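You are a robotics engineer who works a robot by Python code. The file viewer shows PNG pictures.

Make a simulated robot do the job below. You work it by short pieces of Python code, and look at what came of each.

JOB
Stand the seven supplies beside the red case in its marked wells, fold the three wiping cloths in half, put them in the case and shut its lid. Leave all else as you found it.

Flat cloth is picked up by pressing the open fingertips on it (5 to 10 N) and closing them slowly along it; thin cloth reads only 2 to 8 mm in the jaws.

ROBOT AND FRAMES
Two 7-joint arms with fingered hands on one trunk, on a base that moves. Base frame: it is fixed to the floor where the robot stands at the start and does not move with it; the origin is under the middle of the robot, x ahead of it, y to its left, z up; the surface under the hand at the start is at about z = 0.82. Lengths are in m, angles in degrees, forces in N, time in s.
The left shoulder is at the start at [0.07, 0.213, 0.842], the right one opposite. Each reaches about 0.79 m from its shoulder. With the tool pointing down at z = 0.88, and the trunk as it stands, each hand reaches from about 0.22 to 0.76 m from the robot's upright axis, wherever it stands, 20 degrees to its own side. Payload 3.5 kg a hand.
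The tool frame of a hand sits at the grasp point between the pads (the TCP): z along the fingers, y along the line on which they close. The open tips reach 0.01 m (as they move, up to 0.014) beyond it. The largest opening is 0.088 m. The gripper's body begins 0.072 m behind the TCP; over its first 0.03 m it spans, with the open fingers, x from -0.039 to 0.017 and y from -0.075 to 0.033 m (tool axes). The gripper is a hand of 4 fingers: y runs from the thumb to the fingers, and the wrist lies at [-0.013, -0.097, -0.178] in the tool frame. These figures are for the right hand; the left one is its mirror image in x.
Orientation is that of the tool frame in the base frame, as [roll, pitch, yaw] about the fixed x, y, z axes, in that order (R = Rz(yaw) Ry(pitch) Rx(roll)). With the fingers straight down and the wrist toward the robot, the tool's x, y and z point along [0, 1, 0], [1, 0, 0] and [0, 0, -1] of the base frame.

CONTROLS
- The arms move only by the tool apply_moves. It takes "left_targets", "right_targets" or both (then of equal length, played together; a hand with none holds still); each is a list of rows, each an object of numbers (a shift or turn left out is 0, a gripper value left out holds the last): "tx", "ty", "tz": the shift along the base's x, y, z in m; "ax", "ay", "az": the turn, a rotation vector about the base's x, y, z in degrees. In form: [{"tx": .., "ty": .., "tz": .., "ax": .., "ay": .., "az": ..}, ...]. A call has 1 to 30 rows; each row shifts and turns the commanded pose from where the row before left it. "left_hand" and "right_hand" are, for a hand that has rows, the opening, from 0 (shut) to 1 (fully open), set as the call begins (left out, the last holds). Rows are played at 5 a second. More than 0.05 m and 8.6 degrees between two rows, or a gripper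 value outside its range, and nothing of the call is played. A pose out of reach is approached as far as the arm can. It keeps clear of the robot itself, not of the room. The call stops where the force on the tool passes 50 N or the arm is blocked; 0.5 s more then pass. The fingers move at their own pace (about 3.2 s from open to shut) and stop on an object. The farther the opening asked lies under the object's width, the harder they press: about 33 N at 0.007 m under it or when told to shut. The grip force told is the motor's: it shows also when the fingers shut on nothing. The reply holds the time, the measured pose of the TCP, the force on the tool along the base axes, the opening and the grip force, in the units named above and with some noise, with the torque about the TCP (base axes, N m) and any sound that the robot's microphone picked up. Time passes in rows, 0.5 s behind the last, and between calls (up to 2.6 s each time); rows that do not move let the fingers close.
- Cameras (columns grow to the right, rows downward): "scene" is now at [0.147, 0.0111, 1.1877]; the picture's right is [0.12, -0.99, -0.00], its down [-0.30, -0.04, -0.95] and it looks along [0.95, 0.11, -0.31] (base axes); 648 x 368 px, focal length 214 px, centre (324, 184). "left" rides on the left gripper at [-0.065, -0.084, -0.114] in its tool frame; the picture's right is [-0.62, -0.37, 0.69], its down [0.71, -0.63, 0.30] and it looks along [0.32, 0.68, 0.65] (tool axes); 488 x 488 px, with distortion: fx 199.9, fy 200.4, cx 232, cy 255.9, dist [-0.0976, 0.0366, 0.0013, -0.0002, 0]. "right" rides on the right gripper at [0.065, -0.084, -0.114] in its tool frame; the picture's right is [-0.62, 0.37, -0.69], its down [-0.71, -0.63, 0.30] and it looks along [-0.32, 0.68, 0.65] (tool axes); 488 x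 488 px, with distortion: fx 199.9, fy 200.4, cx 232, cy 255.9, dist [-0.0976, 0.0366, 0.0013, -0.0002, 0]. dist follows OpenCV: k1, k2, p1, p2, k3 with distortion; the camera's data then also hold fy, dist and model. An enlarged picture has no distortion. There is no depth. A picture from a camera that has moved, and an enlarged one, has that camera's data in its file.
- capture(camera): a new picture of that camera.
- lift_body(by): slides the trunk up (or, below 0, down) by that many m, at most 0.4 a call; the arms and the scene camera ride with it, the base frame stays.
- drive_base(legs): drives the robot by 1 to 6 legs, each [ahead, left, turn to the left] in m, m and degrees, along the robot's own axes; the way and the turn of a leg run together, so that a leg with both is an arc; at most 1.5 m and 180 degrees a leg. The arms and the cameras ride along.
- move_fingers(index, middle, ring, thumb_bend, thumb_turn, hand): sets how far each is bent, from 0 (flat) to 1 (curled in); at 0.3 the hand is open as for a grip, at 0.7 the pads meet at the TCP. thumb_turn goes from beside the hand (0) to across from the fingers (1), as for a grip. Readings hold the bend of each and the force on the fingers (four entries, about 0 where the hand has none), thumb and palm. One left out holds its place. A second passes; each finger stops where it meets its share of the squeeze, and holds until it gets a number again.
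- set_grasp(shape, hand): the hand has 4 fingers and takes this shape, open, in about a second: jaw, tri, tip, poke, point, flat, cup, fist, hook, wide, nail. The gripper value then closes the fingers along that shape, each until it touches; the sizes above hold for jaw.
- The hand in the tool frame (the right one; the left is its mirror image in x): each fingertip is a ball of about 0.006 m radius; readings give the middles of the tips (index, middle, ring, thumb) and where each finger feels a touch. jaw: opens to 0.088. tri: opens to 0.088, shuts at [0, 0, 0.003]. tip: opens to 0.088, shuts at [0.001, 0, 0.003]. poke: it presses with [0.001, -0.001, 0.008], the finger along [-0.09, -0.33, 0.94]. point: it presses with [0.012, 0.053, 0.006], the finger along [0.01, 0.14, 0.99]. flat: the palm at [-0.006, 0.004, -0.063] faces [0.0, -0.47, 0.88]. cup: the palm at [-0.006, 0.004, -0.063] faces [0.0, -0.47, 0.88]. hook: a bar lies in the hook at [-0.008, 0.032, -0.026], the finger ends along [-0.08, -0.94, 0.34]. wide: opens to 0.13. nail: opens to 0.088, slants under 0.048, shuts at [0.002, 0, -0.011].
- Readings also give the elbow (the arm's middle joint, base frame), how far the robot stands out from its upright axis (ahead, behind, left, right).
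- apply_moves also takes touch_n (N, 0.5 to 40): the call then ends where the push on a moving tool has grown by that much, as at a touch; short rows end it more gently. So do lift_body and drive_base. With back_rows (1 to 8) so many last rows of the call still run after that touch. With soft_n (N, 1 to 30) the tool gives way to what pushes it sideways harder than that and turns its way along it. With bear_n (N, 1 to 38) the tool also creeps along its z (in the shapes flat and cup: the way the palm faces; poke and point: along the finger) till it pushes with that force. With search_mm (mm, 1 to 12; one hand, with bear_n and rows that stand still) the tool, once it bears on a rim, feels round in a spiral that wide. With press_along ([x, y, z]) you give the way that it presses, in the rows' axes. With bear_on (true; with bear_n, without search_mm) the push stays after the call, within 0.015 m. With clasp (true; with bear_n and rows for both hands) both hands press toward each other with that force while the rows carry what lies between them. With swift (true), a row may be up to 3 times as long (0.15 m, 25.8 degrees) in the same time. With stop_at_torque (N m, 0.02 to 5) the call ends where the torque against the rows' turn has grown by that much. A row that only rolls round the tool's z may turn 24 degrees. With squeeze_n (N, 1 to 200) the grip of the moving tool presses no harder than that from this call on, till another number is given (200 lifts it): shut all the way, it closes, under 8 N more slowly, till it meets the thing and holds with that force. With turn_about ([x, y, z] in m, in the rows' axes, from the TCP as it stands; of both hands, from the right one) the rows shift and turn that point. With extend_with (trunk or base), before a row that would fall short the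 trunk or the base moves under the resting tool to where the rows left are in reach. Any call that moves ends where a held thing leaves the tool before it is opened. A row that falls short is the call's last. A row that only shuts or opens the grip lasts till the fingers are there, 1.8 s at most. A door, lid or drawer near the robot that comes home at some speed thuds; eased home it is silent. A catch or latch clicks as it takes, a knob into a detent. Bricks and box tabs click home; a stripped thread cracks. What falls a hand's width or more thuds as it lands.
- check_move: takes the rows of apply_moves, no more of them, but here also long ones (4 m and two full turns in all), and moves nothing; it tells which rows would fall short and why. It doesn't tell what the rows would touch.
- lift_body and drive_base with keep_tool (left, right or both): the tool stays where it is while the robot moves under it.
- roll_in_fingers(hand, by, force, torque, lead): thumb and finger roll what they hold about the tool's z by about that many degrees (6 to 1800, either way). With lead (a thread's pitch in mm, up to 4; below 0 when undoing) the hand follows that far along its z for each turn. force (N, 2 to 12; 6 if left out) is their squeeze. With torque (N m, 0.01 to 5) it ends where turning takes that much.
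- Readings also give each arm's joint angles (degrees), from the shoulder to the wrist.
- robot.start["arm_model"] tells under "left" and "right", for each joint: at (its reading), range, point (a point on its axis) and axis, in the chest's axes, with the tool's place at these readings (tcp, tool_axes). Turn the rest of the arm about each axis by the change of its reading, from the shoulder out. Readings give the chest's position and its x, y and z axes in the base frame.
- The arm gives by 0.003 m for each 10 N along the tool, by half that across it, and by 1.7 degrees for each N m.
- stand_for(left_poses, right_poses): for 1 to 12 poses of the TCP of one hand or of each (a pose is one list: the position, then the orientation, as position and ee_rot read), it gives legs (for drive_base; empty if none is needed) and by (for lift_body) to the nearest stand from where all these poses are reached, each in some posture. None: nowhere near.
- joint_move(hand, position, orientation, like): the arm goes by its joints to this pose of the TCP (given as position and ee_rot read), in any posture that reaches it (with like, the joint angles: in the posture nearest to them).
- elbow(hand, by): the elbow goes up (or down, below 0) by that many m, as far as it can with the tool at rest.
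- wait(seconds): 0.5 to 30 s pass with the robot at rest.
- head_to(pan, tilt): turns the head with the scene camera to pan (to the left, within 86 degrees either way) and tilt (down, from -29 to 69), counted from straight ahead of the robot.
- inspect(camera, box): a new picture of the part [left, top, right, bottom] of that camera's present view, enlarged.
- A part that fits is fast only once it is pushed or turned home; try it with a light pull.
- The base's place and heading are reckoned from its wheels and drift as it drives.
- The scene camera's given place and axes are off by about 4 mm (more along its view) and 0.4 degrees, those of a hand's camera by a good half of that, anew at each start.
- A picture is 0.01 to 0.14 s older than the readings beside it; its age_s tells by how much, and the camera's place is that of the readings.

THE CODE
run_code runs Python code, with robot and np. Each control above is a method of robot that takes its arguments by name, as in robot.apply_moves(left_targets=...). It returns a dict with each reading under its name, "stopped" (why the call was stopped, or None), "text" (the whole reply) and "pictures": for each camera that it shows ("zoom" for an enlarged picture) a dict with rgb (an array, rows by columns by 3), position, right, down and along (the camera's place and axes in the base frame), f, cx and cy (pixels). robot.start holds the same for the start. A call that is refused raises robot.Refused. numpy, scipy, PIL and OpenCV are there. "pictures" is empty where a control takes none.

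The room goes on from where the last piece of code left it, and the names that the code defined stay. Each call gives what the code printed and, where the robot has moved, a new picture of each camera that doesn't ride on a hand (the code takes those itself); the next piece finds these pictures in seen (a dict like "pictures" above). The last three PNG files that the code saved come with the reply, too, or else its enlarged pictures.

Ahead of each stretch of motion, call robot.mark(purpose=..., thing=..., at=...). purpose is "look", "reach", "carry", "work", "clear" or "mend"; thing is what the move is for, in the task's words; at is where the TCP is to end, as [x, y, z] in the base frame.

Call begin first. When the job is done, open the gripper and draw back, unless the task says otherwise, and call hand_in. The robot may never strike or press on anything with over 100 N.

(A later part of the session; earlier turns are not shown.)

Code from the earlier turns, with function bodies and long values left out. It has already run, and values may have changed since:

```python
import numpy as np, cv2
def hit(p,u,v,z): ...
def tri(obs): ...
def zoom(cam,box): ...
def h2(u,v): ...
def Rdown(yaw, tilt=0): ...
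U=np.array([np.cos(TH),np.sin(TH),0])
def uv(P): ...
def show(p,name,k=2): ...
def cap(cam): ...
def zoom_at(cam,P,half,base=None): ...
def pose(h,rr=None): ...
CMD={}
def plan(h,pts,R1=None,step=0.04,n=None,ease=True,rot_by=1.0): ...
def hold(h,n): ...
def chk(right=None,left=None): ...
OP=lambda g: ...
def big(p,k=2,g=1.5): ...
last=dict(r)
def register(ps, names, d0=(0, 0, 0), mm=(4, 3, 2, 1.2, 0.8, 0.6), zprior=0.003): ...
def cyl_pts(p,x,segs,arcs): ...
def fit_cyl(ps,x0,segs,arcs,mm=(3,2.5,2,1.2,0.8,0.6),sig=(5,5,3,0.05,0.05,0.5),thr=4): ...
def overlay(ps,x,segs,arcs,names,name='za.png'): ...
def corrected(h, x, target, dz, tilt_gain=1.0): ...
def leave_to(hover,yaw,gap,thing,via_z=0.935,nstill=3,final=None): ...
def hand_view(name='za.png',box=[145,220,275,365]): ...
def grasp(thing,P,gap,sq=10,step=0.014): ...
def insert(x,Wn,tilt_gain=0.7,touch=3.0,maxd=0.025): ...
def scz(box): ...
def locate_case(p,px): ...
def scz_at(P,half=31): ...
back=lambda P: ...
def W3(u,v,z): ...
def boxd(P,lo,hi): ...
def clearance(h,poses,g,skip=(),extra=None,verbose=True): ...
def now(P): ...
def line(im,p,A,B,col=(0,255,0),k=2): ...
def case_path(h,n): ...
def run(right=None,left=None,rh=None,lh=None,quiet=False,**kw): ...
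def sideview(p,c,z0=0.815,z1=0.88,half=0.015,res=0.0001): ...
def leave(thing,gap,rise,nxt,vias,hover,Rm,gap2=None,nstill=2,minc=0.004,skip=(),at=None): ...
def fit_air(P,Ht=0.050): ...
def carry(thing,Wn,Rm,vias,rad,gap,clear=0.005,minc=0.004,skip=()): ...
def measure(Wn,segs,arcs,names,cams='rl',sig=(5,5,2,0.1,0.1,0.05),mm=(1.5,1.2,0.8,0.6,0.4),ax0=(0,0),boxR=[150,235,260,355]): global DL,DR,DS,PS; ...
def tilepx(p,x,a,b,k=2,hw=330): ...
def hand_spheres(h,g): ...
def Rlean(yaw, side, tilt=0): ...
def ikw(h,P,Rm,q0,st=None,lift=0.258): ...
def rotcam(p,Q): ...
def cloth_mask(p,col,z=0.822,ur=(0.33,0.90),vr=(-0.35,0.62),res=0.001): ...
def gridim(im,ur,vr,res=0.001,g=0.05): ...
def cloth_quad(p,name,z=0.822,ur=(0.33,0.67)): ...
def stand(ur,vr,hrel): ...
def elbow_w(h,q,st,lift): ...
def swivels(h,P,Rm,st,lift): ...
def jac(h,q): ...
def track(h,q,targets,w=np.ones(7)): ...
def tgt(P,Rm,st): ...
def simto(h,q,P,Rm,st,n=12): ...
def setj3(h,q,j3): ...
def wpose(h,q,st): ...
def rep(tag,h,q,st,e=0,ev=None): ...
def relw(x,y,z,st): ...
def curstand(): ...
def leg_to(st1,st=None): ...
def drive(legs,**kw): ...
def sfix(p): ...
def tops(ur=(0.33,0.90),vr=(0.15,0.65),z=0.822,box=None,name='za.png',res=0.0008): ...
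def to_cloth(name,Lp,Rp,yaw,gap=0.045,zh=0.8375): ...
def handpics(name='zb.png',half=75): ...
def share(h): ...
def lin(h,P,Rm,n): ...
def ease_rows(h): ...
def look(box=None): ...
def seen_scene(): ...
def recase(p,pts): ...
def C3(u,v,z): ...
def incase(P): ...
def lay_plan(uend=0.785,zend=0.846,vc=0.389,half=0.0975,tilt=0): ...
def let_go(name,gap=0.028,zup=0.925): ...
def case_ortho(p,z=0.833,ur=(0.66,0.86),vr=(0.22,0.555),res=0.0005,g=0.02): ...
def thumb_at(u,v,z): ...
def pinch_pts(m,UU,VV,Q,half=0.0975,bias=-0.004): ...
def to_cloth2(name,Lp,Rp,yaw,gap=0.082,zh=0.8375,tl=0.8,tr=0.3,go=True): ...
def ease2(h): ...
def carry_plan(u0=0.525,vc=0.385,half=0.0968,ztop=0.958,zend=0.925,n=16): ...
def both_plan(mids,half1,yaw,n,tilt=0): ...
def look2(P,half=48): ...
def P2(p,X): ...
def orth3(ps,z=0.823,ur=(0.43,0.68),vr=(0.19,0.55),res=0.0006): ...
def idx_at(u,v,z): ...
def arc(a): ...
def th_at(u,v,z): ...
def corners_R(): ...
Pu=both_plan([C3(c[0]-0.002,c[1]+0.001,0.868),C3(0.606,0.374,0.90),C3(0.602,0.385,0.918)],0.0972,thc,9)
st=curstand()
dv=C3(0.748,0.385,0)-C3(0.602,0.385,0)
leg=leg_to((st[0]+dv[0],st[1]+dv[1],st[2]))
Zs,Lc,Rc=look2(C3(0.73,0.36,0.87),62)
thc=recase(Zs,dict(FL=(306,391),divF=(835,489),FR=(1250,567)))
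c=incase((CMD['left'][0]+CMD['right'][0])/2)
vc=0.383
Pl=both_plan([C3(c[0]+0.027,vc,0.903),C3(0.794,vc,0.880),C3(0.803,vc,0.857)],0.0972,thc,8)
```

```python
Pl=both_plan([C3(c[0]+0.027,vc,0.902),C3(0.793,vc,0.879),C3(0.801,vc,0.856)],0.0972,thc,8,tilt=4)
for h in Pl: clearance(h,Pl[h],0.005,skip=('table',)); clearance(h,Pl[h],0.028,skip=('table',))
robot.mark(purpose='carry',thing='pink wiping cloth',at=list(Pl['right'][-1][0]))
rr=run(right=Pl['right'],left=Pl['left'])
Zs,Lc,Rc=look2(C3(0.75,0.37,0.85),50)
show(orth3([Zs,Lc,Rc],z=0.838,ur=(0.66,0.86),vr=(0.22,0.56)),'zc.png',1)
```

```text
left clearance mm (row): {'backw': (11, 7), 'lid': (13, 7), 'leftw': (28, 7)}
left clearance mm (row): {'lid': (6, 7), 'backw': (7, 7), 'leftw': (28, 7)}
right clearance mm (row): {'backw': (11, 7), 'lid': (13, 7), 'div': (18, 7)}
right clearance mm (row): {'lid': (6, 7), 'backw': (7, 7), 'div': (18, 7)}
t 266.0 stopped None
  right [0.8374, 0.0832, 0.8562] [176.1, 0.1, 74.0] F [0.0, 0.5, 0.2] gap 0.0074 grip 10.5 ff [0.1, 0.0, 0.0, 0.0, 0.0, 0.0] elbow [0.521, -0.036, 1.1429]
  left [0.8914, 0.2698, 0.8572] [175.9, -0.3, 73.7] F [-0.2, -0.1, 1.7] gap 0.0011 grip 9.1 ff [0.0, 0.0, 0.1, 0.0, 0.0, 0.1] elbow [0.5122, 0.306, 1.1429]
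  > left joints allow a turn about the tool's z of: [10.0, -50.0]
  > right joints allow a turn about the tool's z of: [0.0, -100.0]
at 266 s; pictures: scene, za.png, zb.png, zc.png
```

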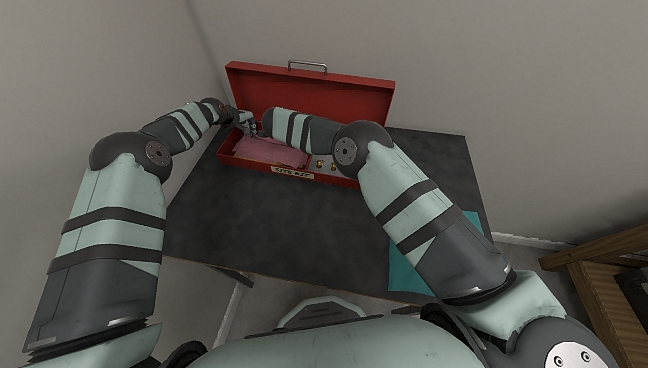

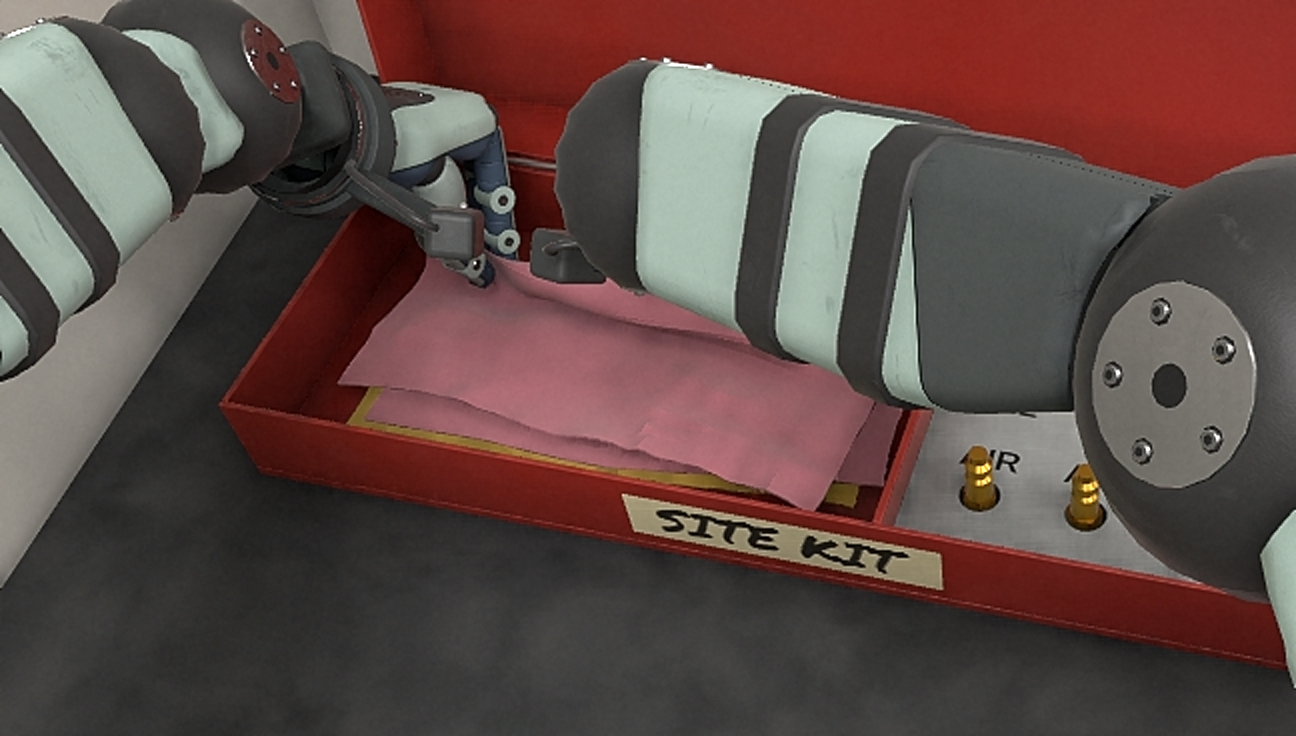

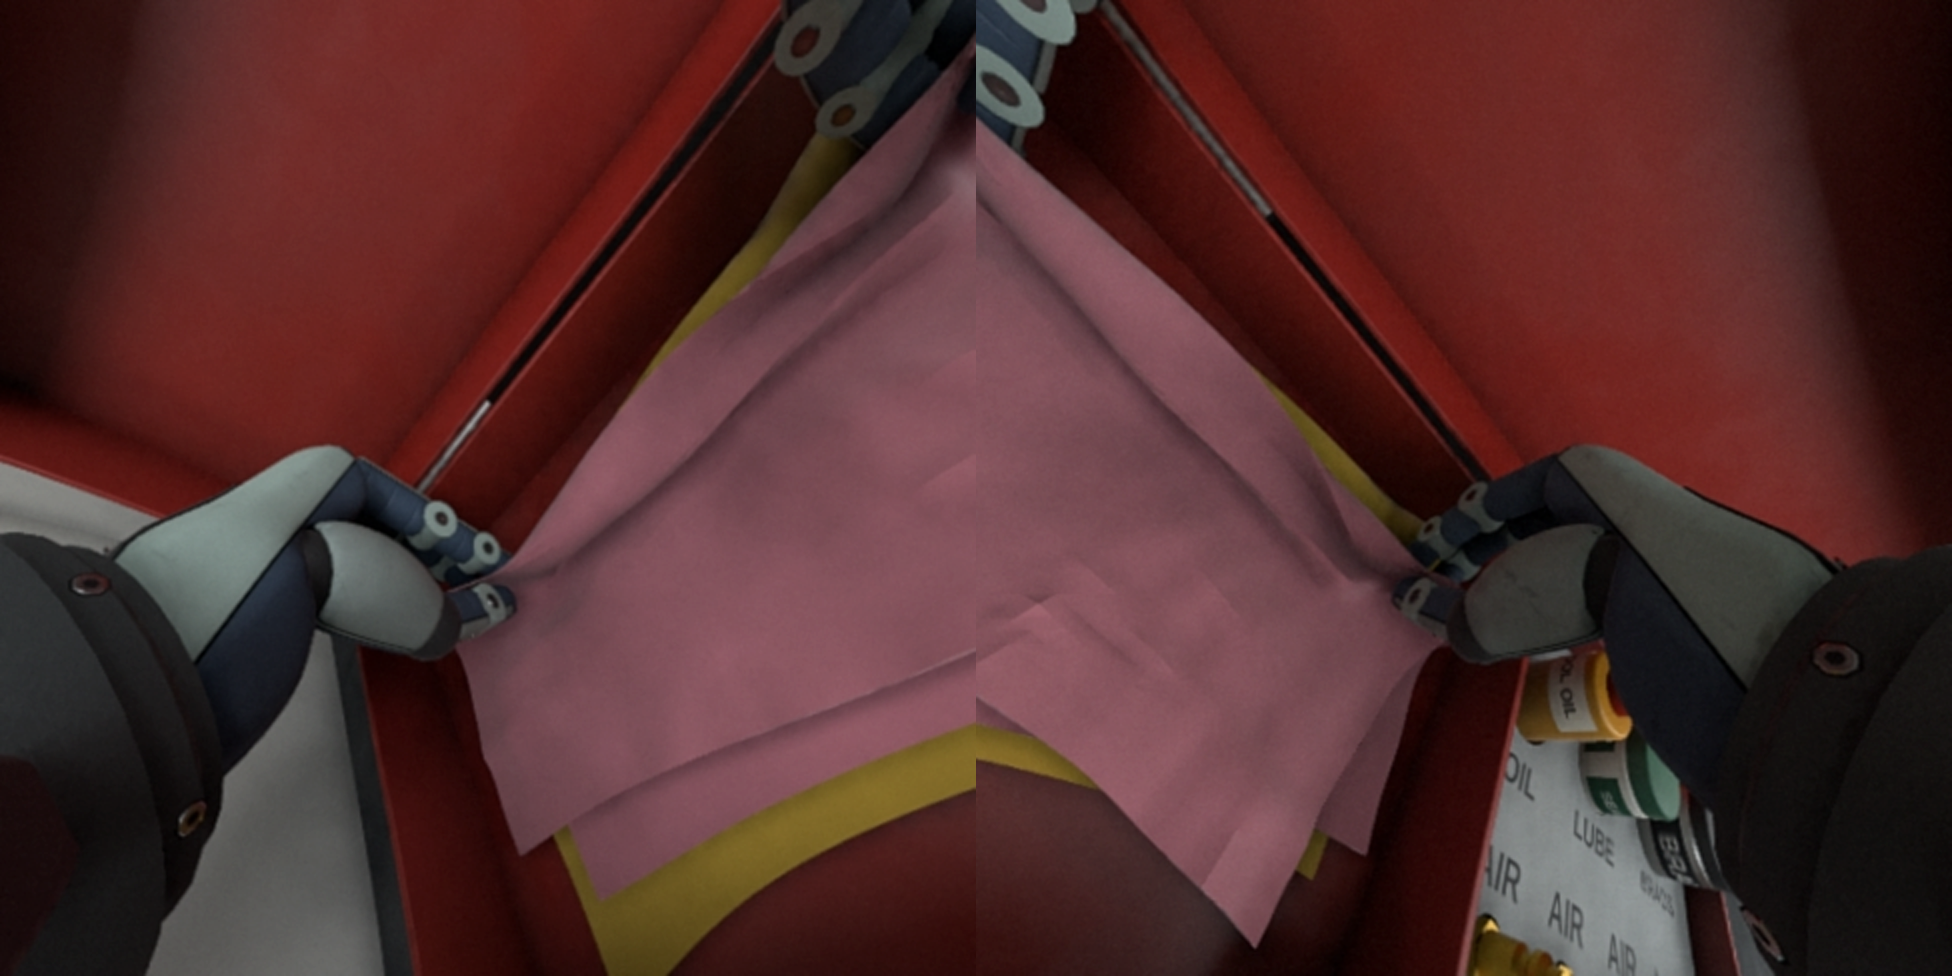

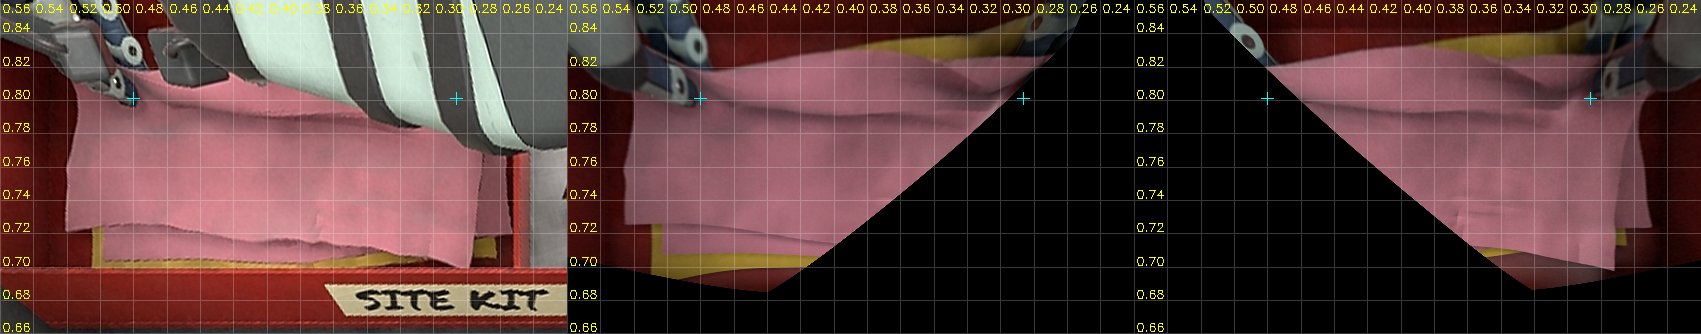

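```python
P={}
for h in ('left','right'):
    p,Rm=CMD[h]; c=incase(p)
    P[h]=[(C3(c[0]-0.002,c[1],c[2]),Rm),(C3(c[0]-0.004,c[1],c[2]+0.002),Rm)]
    sv=CMD[h]; CMD[h]=P[h][-1]; P[h]+=plan(h,[C3(c[0]-0.006,c[1],c[2]+0.015),C3(c[0]-0.008,c[1],0.892)],Rm,n=6); CMD[h]=sv
    clearance(h,P[h],0.03,skip=('table',))
chk(right=P['right'],left=P['left'])
robot.mark(purpose='clear',thing='pink wiping cloth',at=list(P['right'][-1][0]))
rr=run(right=P['right'],left=P['left'],rh=OP(0.03),lh=OP(0.03))
Zs,Lc,Rc=look2(C3(0.75,0.37,0.85),50)
show(orth3([Zs,Lc,Rc],z=0.838,ur=(0.66,0.86),vr=(0.22,0.56)),'zc.png',1)
```

```text
left clearance mm (row): {'lid': (6, 0), 'backw': (7, 0), 'leftw': (28, 0)}
right clearance mm (row): {'lid': (6, 0), 'backw': (7, 0), 'div': (18, 0)}
every row is in reach
left fingertips at the last pose, as now bent (base frame): [[0.88, 0.264, 0.889], [0.89, 0.279, 0.891], [0.881, 0.295, 0.947], [0.875, 0.275, 0.89]]
right fingertips at the last pose, as now bent (base frame): [[0.839, 0.089, 0.89], [0.834, 0.076, 0.891], [0.816, 0.068, 0.947], [0.825, 0.089, 0.891]]
t 267.9 stopped None
  right [0.8293, 0.0865, 0.8932] [176.1, 0.1, 73.9] F [-0.1, -0.1, 0.3] gap 0.032 grip 0.1 ff [0.0, 0.0, 0.1, 0.1, 0.0, 0.1] elbow [0.5169, -0.0403, 1.1719]
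  left [0.8833, 0.2723, 0.8928] [175.9, -0.4, 73.6] F [0.2, -0.1, -0.1] gap 0.0299 grip 0.0 ff [0.0, 0.0, 0.0, 0.1, 0.1, 0.1] elbow [0.5041, 0.3121, 1.1771]
  > left joints allow a turn about the tool's z of: [20.0, -50.0]
  > right joints allow a turn about the tool's z of: [0.0, -100.0]
at 268 s; pictures: scene, za.png, zb.png, zc.png
```

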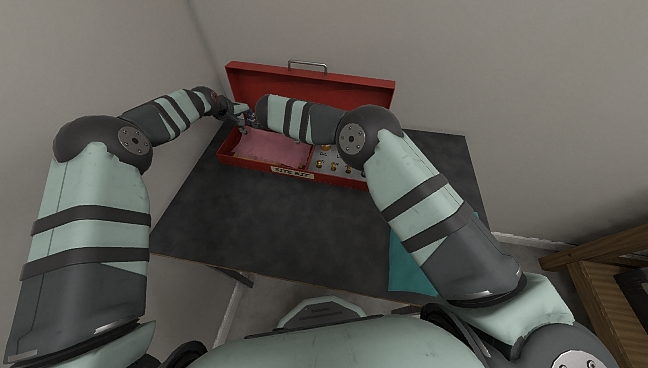

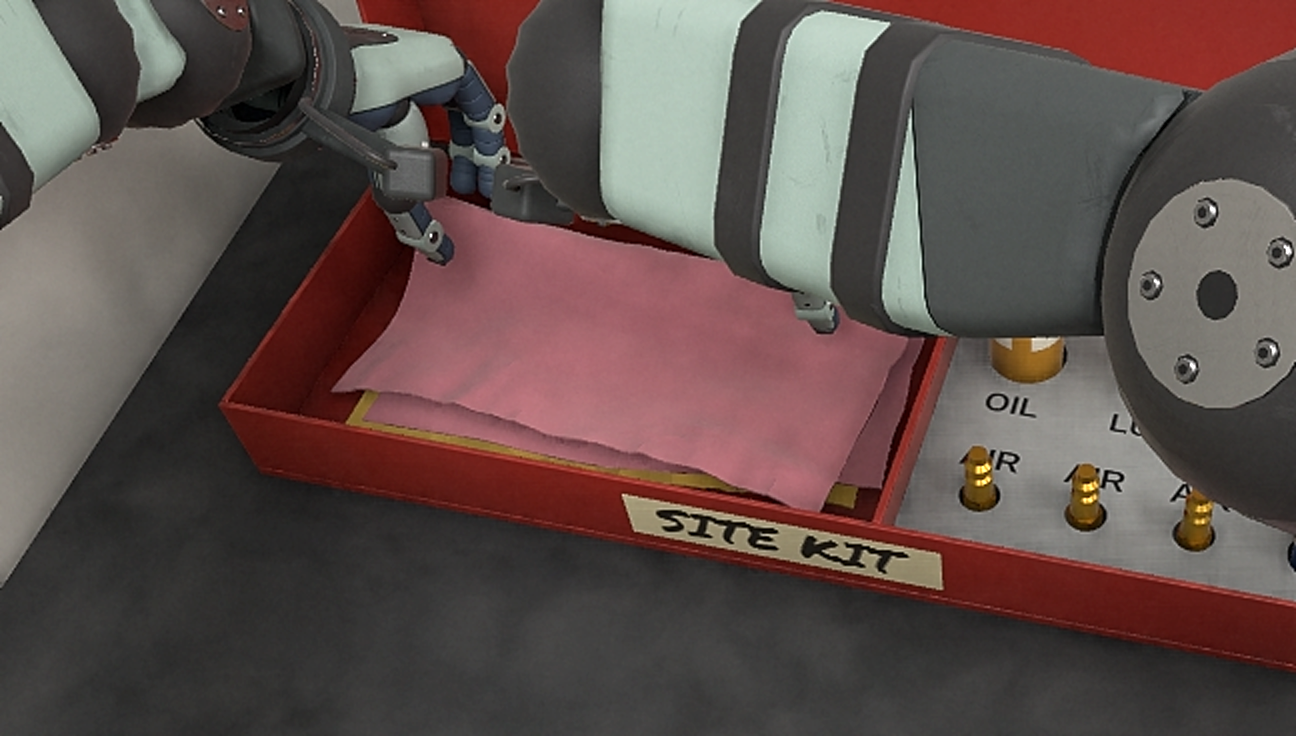

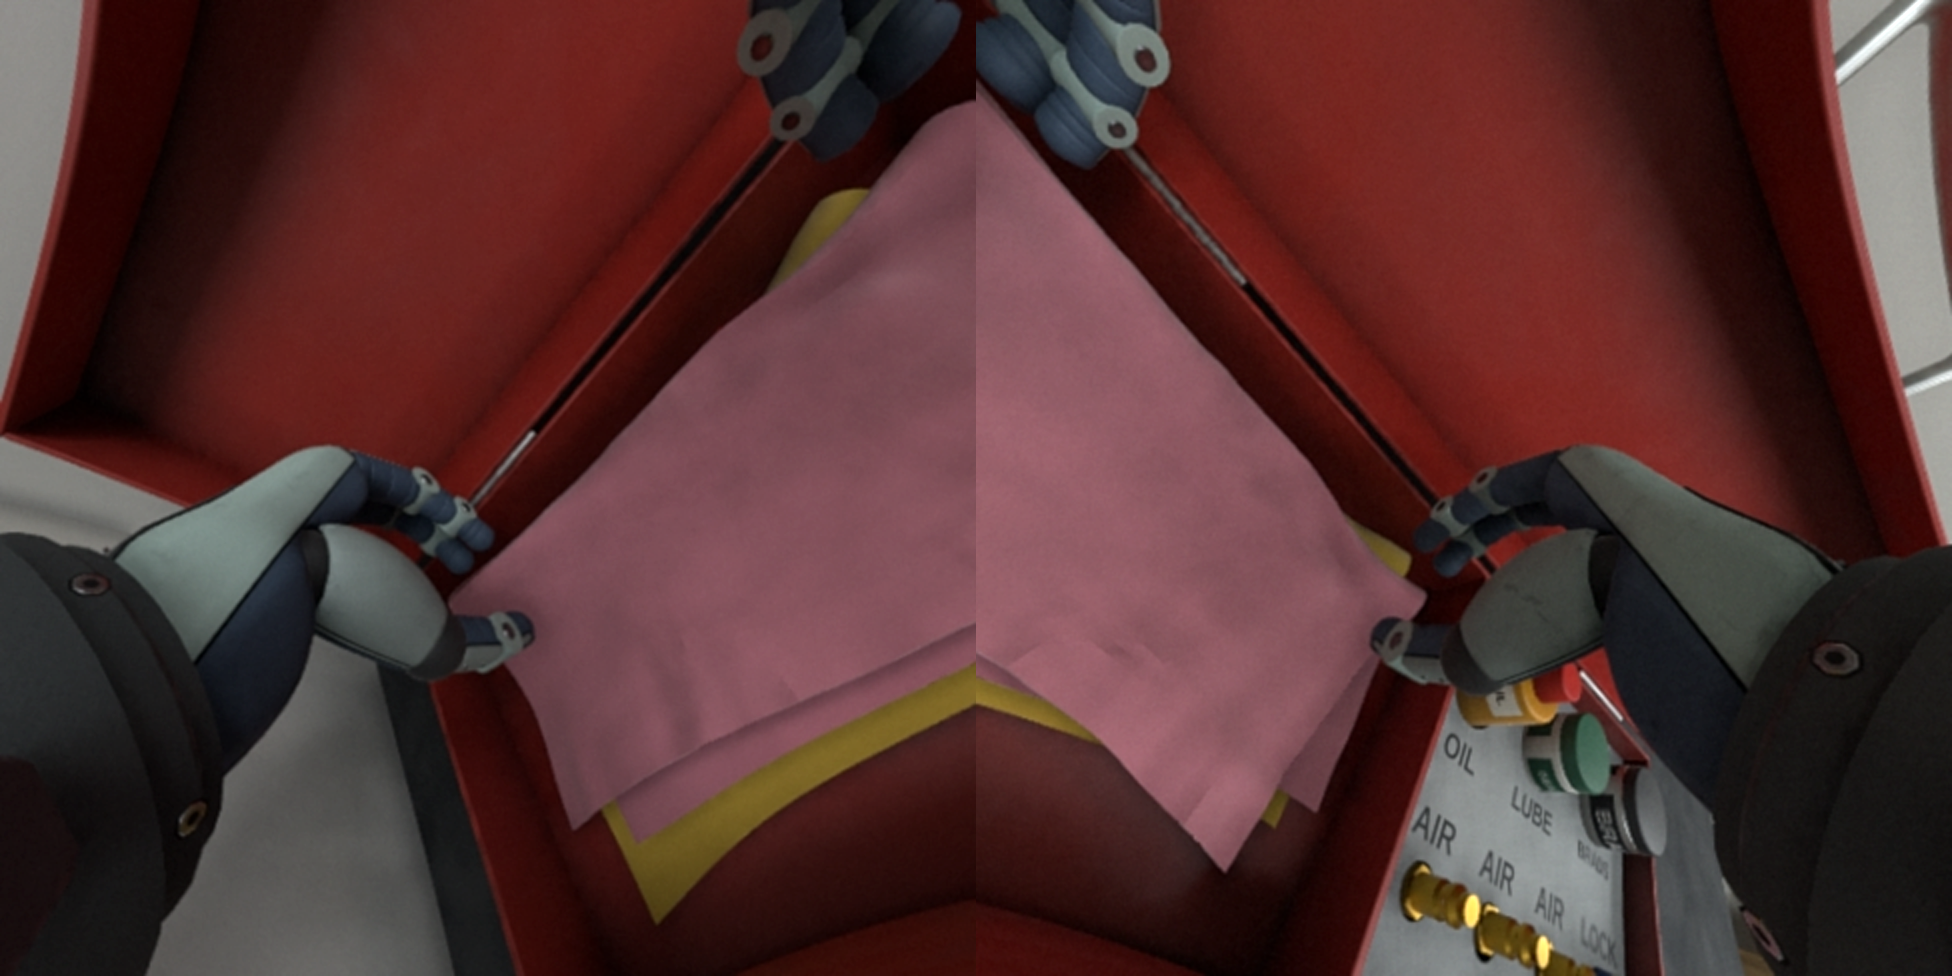

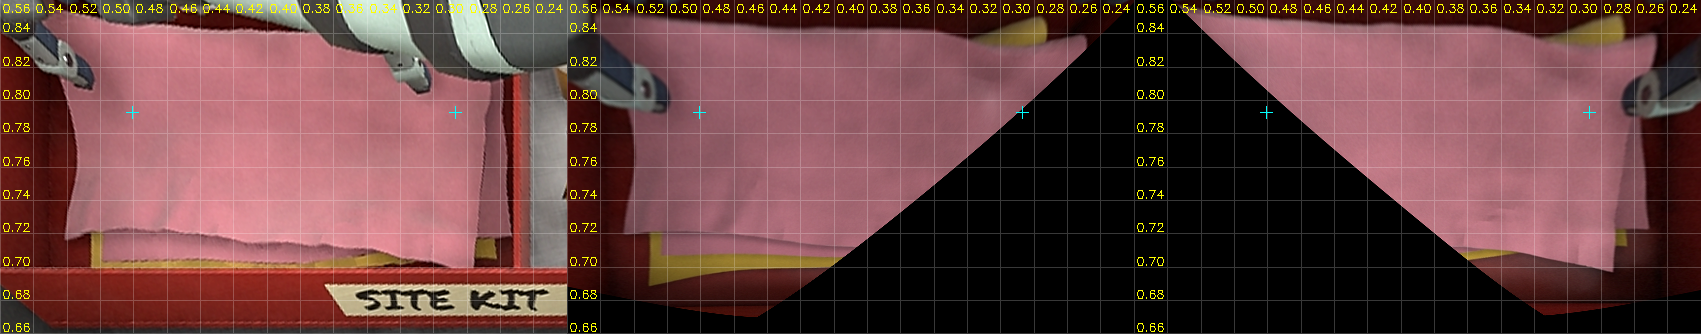

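```python
X,r_=tri([(Lc,*h2(972,100)),(Rc,*h2(1427-976,595))]); print('pink loop right',incase(X),r_)
X,r_=tri([(Lc,*h2(850,188)),(Rc,*h2(1411-976,556))]); print('yellow loop right',incase(X),r_)
X,r_=tri([(Lc,*h2(448,603)),(Rc,*h2(978-976,84))]); print('pink loop left',incase(X),r_)
def edge3d(pa,polyA,pb,polyB):
    out=[]; B=np.array([h2(*x) for x in polyB]); t=np.linspace(0,len(B)-1,300); Bd=np.stack([np.interp(t,np.arange(len(B)),B[:,i]) for i in (0,1)],1)
    for a in polyA:
        best=min(((tri([(pa,*h2(*a)),(pb,*b)])) for b in Bd),key=lambda x:x[1][0]); out.append((incase(best[0]).round(4),best[1][0]))
    return out
for o in edge3d(Zs,[(905,340),(890,375),(868,415),(845,460),(822,510)],Rc,[(1427-976,595),(1400-976,625),(1372-976,655),(1340-976,695),(1300-976,750),(1275-976,790),(1226-976,872)]): print(o)
```

```text
pink loop right [0.8313 0.2517 0.8432] [0.0029, 0.0029]
yellow loop right [0.8472 0.2697 0.838 ] [0.0031, 0.0031]
pink loop left [0.894  0.5786 0.7948] [0.002, 0.002]
(array([0.798 , 0.2633, 0.8499]), 0.0)
(array([0.7801, 0.2659, 0.8444]), 0.0001)
(array([0.7557, 0.2697, 0.8422]), 0.0001)
(array([0.7283, 0.2727, 0.841 ]), 0.0)
(array([0.6985, 0.2742, 0.8412]), 0.0)
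at 268 s; pictures: none, as the robot has not moved
```

```python
P={}
for h in ('left','right'):
    c=incase(CMD[h][0]); P[h]=plan(h,[C3(c[0]-0.012,c[1],0.915),C3(0.745,c[1]-0.005,0.93)],Rdown(-12.6+thc+2,0.5),n=4)
    clearance(h,P[h],0.06,skip=('table',))
robot.mark(purpose='clear',thing='pink wiping cloth',at=list(P['right'][-1][0]))
rr=run(right=P['right'],left=P['left'],quiet=True)
Zc=sfix(zoom_at('scene',C3(0.76,0.33,0.85),55,sfix(cap('scene')))); show(big(Zc,2,1.3),'zc.png',1)
leg=leg_to(stand(-0.02,-0.22,17.8)); print(leg)
robot.mark(purpose='reach',thing='teal wiping cloth',at=list(W3(0.52,-0.265,0.835)))
drive([leg])
ps=sfix(cap('scene'))
Zp=sfix(zoom_at('scene',W3(0.56,-0.165,0.82),65,ps)); show(big(Zp,2,1.3),'zb.png',1)
m,UU,VV,Qt=cloth_quad(Zp,'teal'); print('teal corners',Qt.round(4),'centre',Qt.mean(0), 'mask centre',UU[m].mean(),VV[m].mean())
```

```text
left clearance mm (row): {'lid': (9, 0), 'backw': (21, 0)}
right clearance mm (row): {'lid': (9, 0), 'backw': (21, 0)}
[-0.2643685796834719, -0.21910828090219817, 8.881784197001252e-16]
t 272.0 stopped None
  left [0.5904, 0.0356, 0.9316] [179.4, 0.0, 75.8] F [0.3, -0.1, 0.0] gap 0.0299 grip 0.1 ff [0.1, 0.0, 0.0, 0.1, 0.1, 0.0] elbow [0.2301, 0.0771, 1.2411]
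  right [0.5363, -0.1514, 0.9317] [179.4, -0.1, 76.0] F [0.1, 0.1, 0.3] gap 0.032 grip 0.1 ff [0.0, 0.0, 0.1, 0.0, 0.0, 0.0] elbow [0.2619, -0.307, 1.2241]
 stand uv [-0.0213 -0.2232] 17.9 [-0.0723, -0.2165, 5.3] left elbow [0.2077 0.1254 1.2411]
teal corners [[ 0.645 -0.042]
 [ 0.645 -0.29 ]
 [ 0.392 -0.287]
 [ 0.393 -0.035]] centre [ 0.5187 -0.1635] mask centre 0.5229295927175703 -0.16596407439378552
at 272 s; pictures: scene, zc.png, zb.png
```

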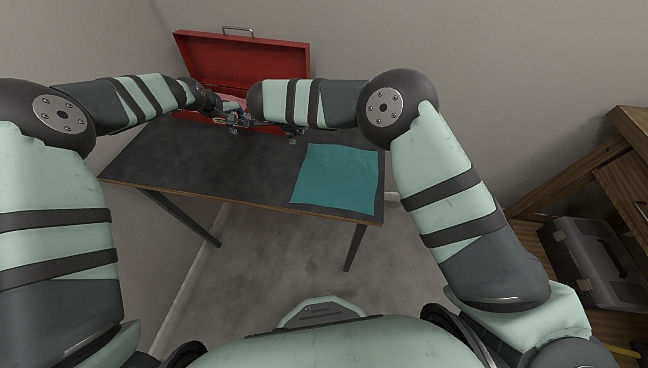

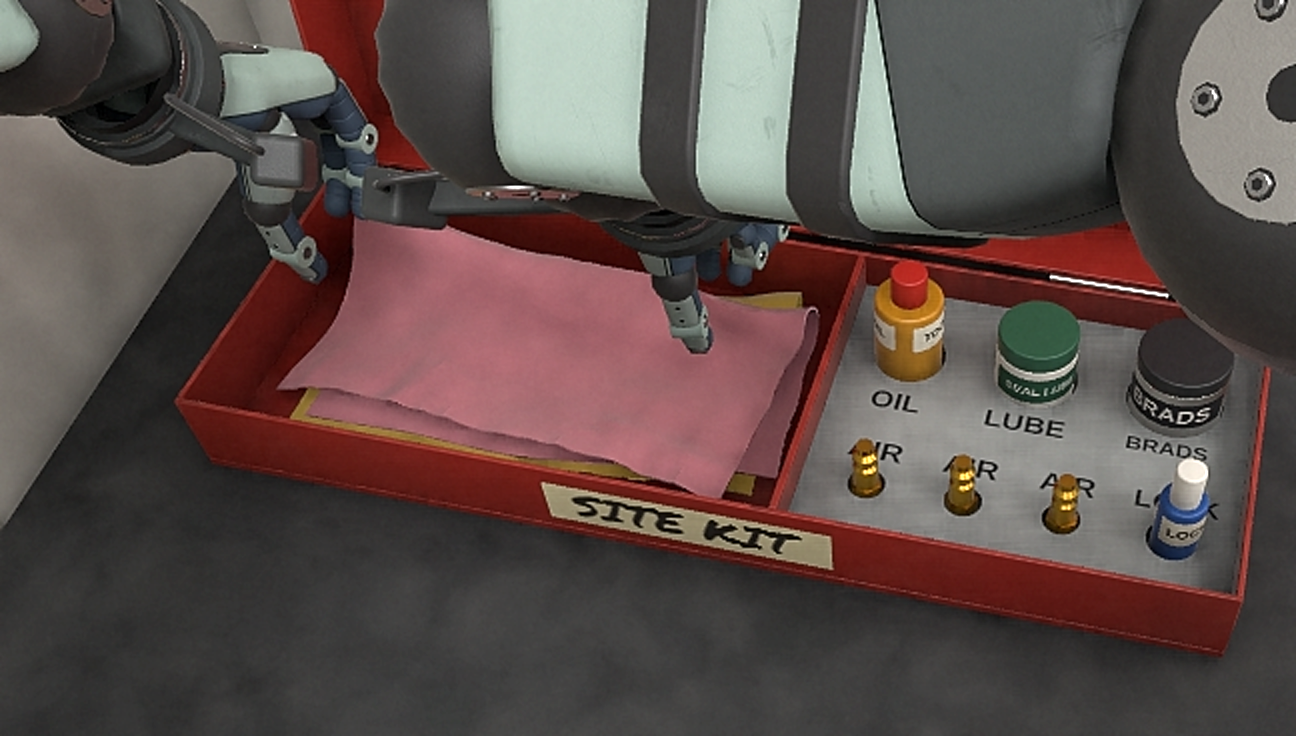

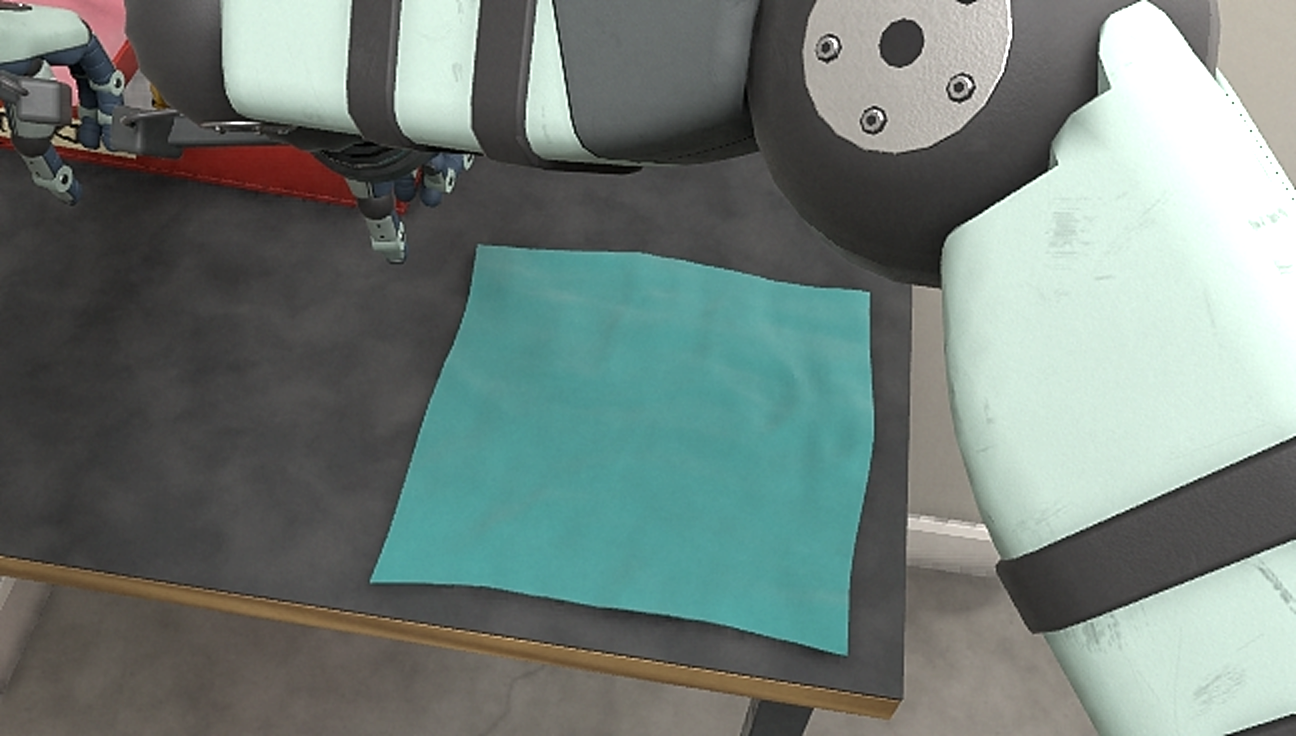

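```python
Lp,Rp,ang=pinch_pts(m,UU,VV,Qt,bias=0.002); print(Lp,Rp,ang)
rr=to_cloth2('teal',Lp,Rp,ang,gap=0.076,tl=0.8,tr=0.5)
ps3=tops(ur=(0.35,0.70),vr=(-0.34,0.02),box=None)
```

```text
angle -0.6 side edges at the midline 0.124 -0.132
  ends -0.123 0.126
  ends -0.124 0.126
[ 0.5236 -0.0701] [ 0.5211 -0.2651] -0.6245065186073964
left clearance mm (row): {}
right clearance mm (row): {}
n 12 elbow v max 0.11883500241878904 z path [np.float64(0.932), np.float64(0.931), np.float64(0.929), np.float64(0.924), np.float64(0.917), np.float64(0.91), np.float64(0.901), np.float64(0.892), np.float64(0.878), np.float64(0.859), np.float64(0.844), np.float64(0.838)]
t 275.5 stopped None
  right [0.4517, -0.3715, 0.8369] [179.6, 0.1, 76.6] F [-0.1, -0.2, 0.3] gap 0.074 grip 0.1 ff [0.0, 0.1, 0.0, 0.1, 0.0, 0.1] elbow [0.2691, -0.506, 1.2319]
  left [0.4962, -0.1825, 0.8374] [179.5, -0.1, 76.7] F [0.2, 0.0, -0.2] gap 0.0765 grip 0.2 ff [0.0, 0.0, 0.0, 0.0, 0.1, 0.1] elbow [0.236, -0.048, 1.2391]
  > left joints allow a turn about the tool's z of: [100.0, -20.0]
  > right joints allow a turn about the tool's z of: [80.0, -240.0]
at 276 s; pictures: scene, za.png
```

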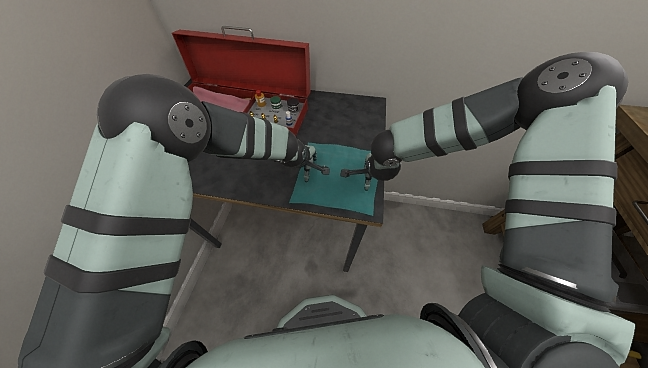

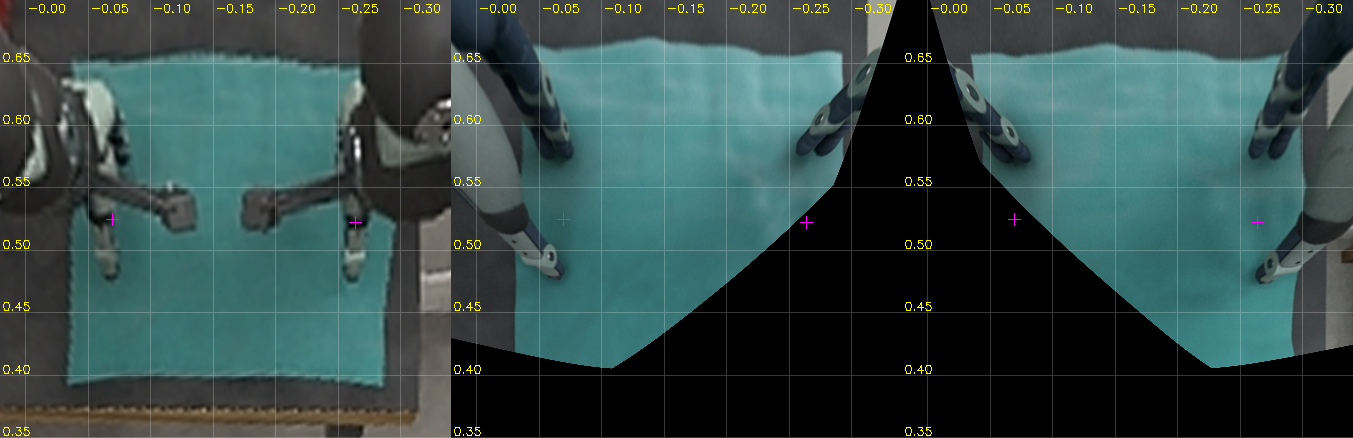

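```python
robot.mark(purpose='work',thing='teal wiping cloth',at=list(CMD['right'][0]-[0,0,0.007]))
rows={h:[(CMD[h][0]+d_*U,CMD[h][1])]*7 for h,d_ in (('left',0.003),('right',0.001))}
rr=run(right=rows['right'],left=rows['left'],bear_n=10)
print('share',share('left'),share('right'),uv(pose('left')[0]),uv(pose('right')[0]))
```

```text
t 277.4 stopped None
  right [0.4524, -0.3713, 0.83] [179.3, 0.1, 76.6] F [-0.3, -2.0, 10.9] gap 0.0751 grip 0.1 ff [0.0, 0.0, 0.0, 0.1, 0.0, 0.0] elbow [0.2732, -0.5029, 1.226]
  left [0.4987, -0.1825, 0.8352] [178.7, -0.2, 76.8] F [-4.2, 0.9, 10.3] gap 0.0743 grip 0.1 ff [0.0, 0.1, 0.1, 0.0, 0.1, 0.0] elbow [0.239, -0.0488, 1.233]
  > left joints allow a turn about the tool's z of: [100.0, -20.0]
  > right joints allow a turn about the tool's z of: [80.0, -240.0]
share 18.4 -8.5 [ 0.5265 -0.0693  0.8352] [ 0.5225 -0.2637  0.83  ]
at 277 s; pictures: scene
```

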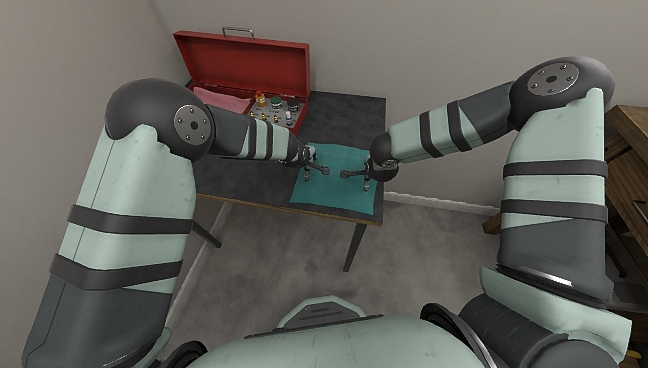

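```python
rr=run(right=hold('right',14),left=hold('left',14),rh=0,lh=0,bear_n=10,squeeze_n=10)
print('share',share('left'),share('right'),uv(pose('left')[0]),uv(pose('right')[0])); print(last['left_fingertips'],last['right_fingertips'])
ps3=tops(ur=(0.35,0.70),vr=(-0.34,0.02),box=None)
show(np.hstack([big(ps3[1],2,1.3),big(ps3[2],2,1.3)]),'zb.png',1)
a=zoom('left',[195,240,305,350]); b=zoom('right',[160,225,270,335])
show(np.hstack([big(a,2,1.5),big(b,2,1.5)]),'zc.png',1)
```

```text
t 282.7 stopped None
  right [0.4516, -0.3699, 0.8303] [179.6, -0.2, 76.8] F [-2.2, 1.4, 9.5] gap 0.0099 grip 9.9 ff [0.0, 0.1, 0.1, 0.0, 0.0, 0.0] elbow [0.272, -0.5041, 1.227]
  left [0.5031, -0.1835, 0.8355] [178.3, 0.1, 77.0] F [4.7, -1.0, 10.6] gap 0.0137 grip 10.5 ff [0.0, 0.0, 0.1, 0.0, 0.0, 0.0] elbow [0.239, -0.049, 1.2322]
  > left joints allow a turn about the tool's z of: [100.0, -20.0]
  > right joints allow a turn about the tool's z of: [80.0, -240.0]
share 15.3 -11.1 [ 0.531  -0.0693  0.8355] [ 0.5214 -0.2625  0.8303]
[[-0.007, 0.0113, 0.0038], [0.0066, 0.0116, 0.0018], [0.0206, -0.0042, -0.0549], [-0.0007, -0.0047, -0.0001]] [[0.0074, 0.0009, 0.0027], [-0.0082, 0.0102, 0.0008], [-0.0208, -0.0039, -0.0545], [-0.0001, -0.0123, 0.0026]]
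at 283 s; pictures: scene, za.png, zb.png, zc.png
```

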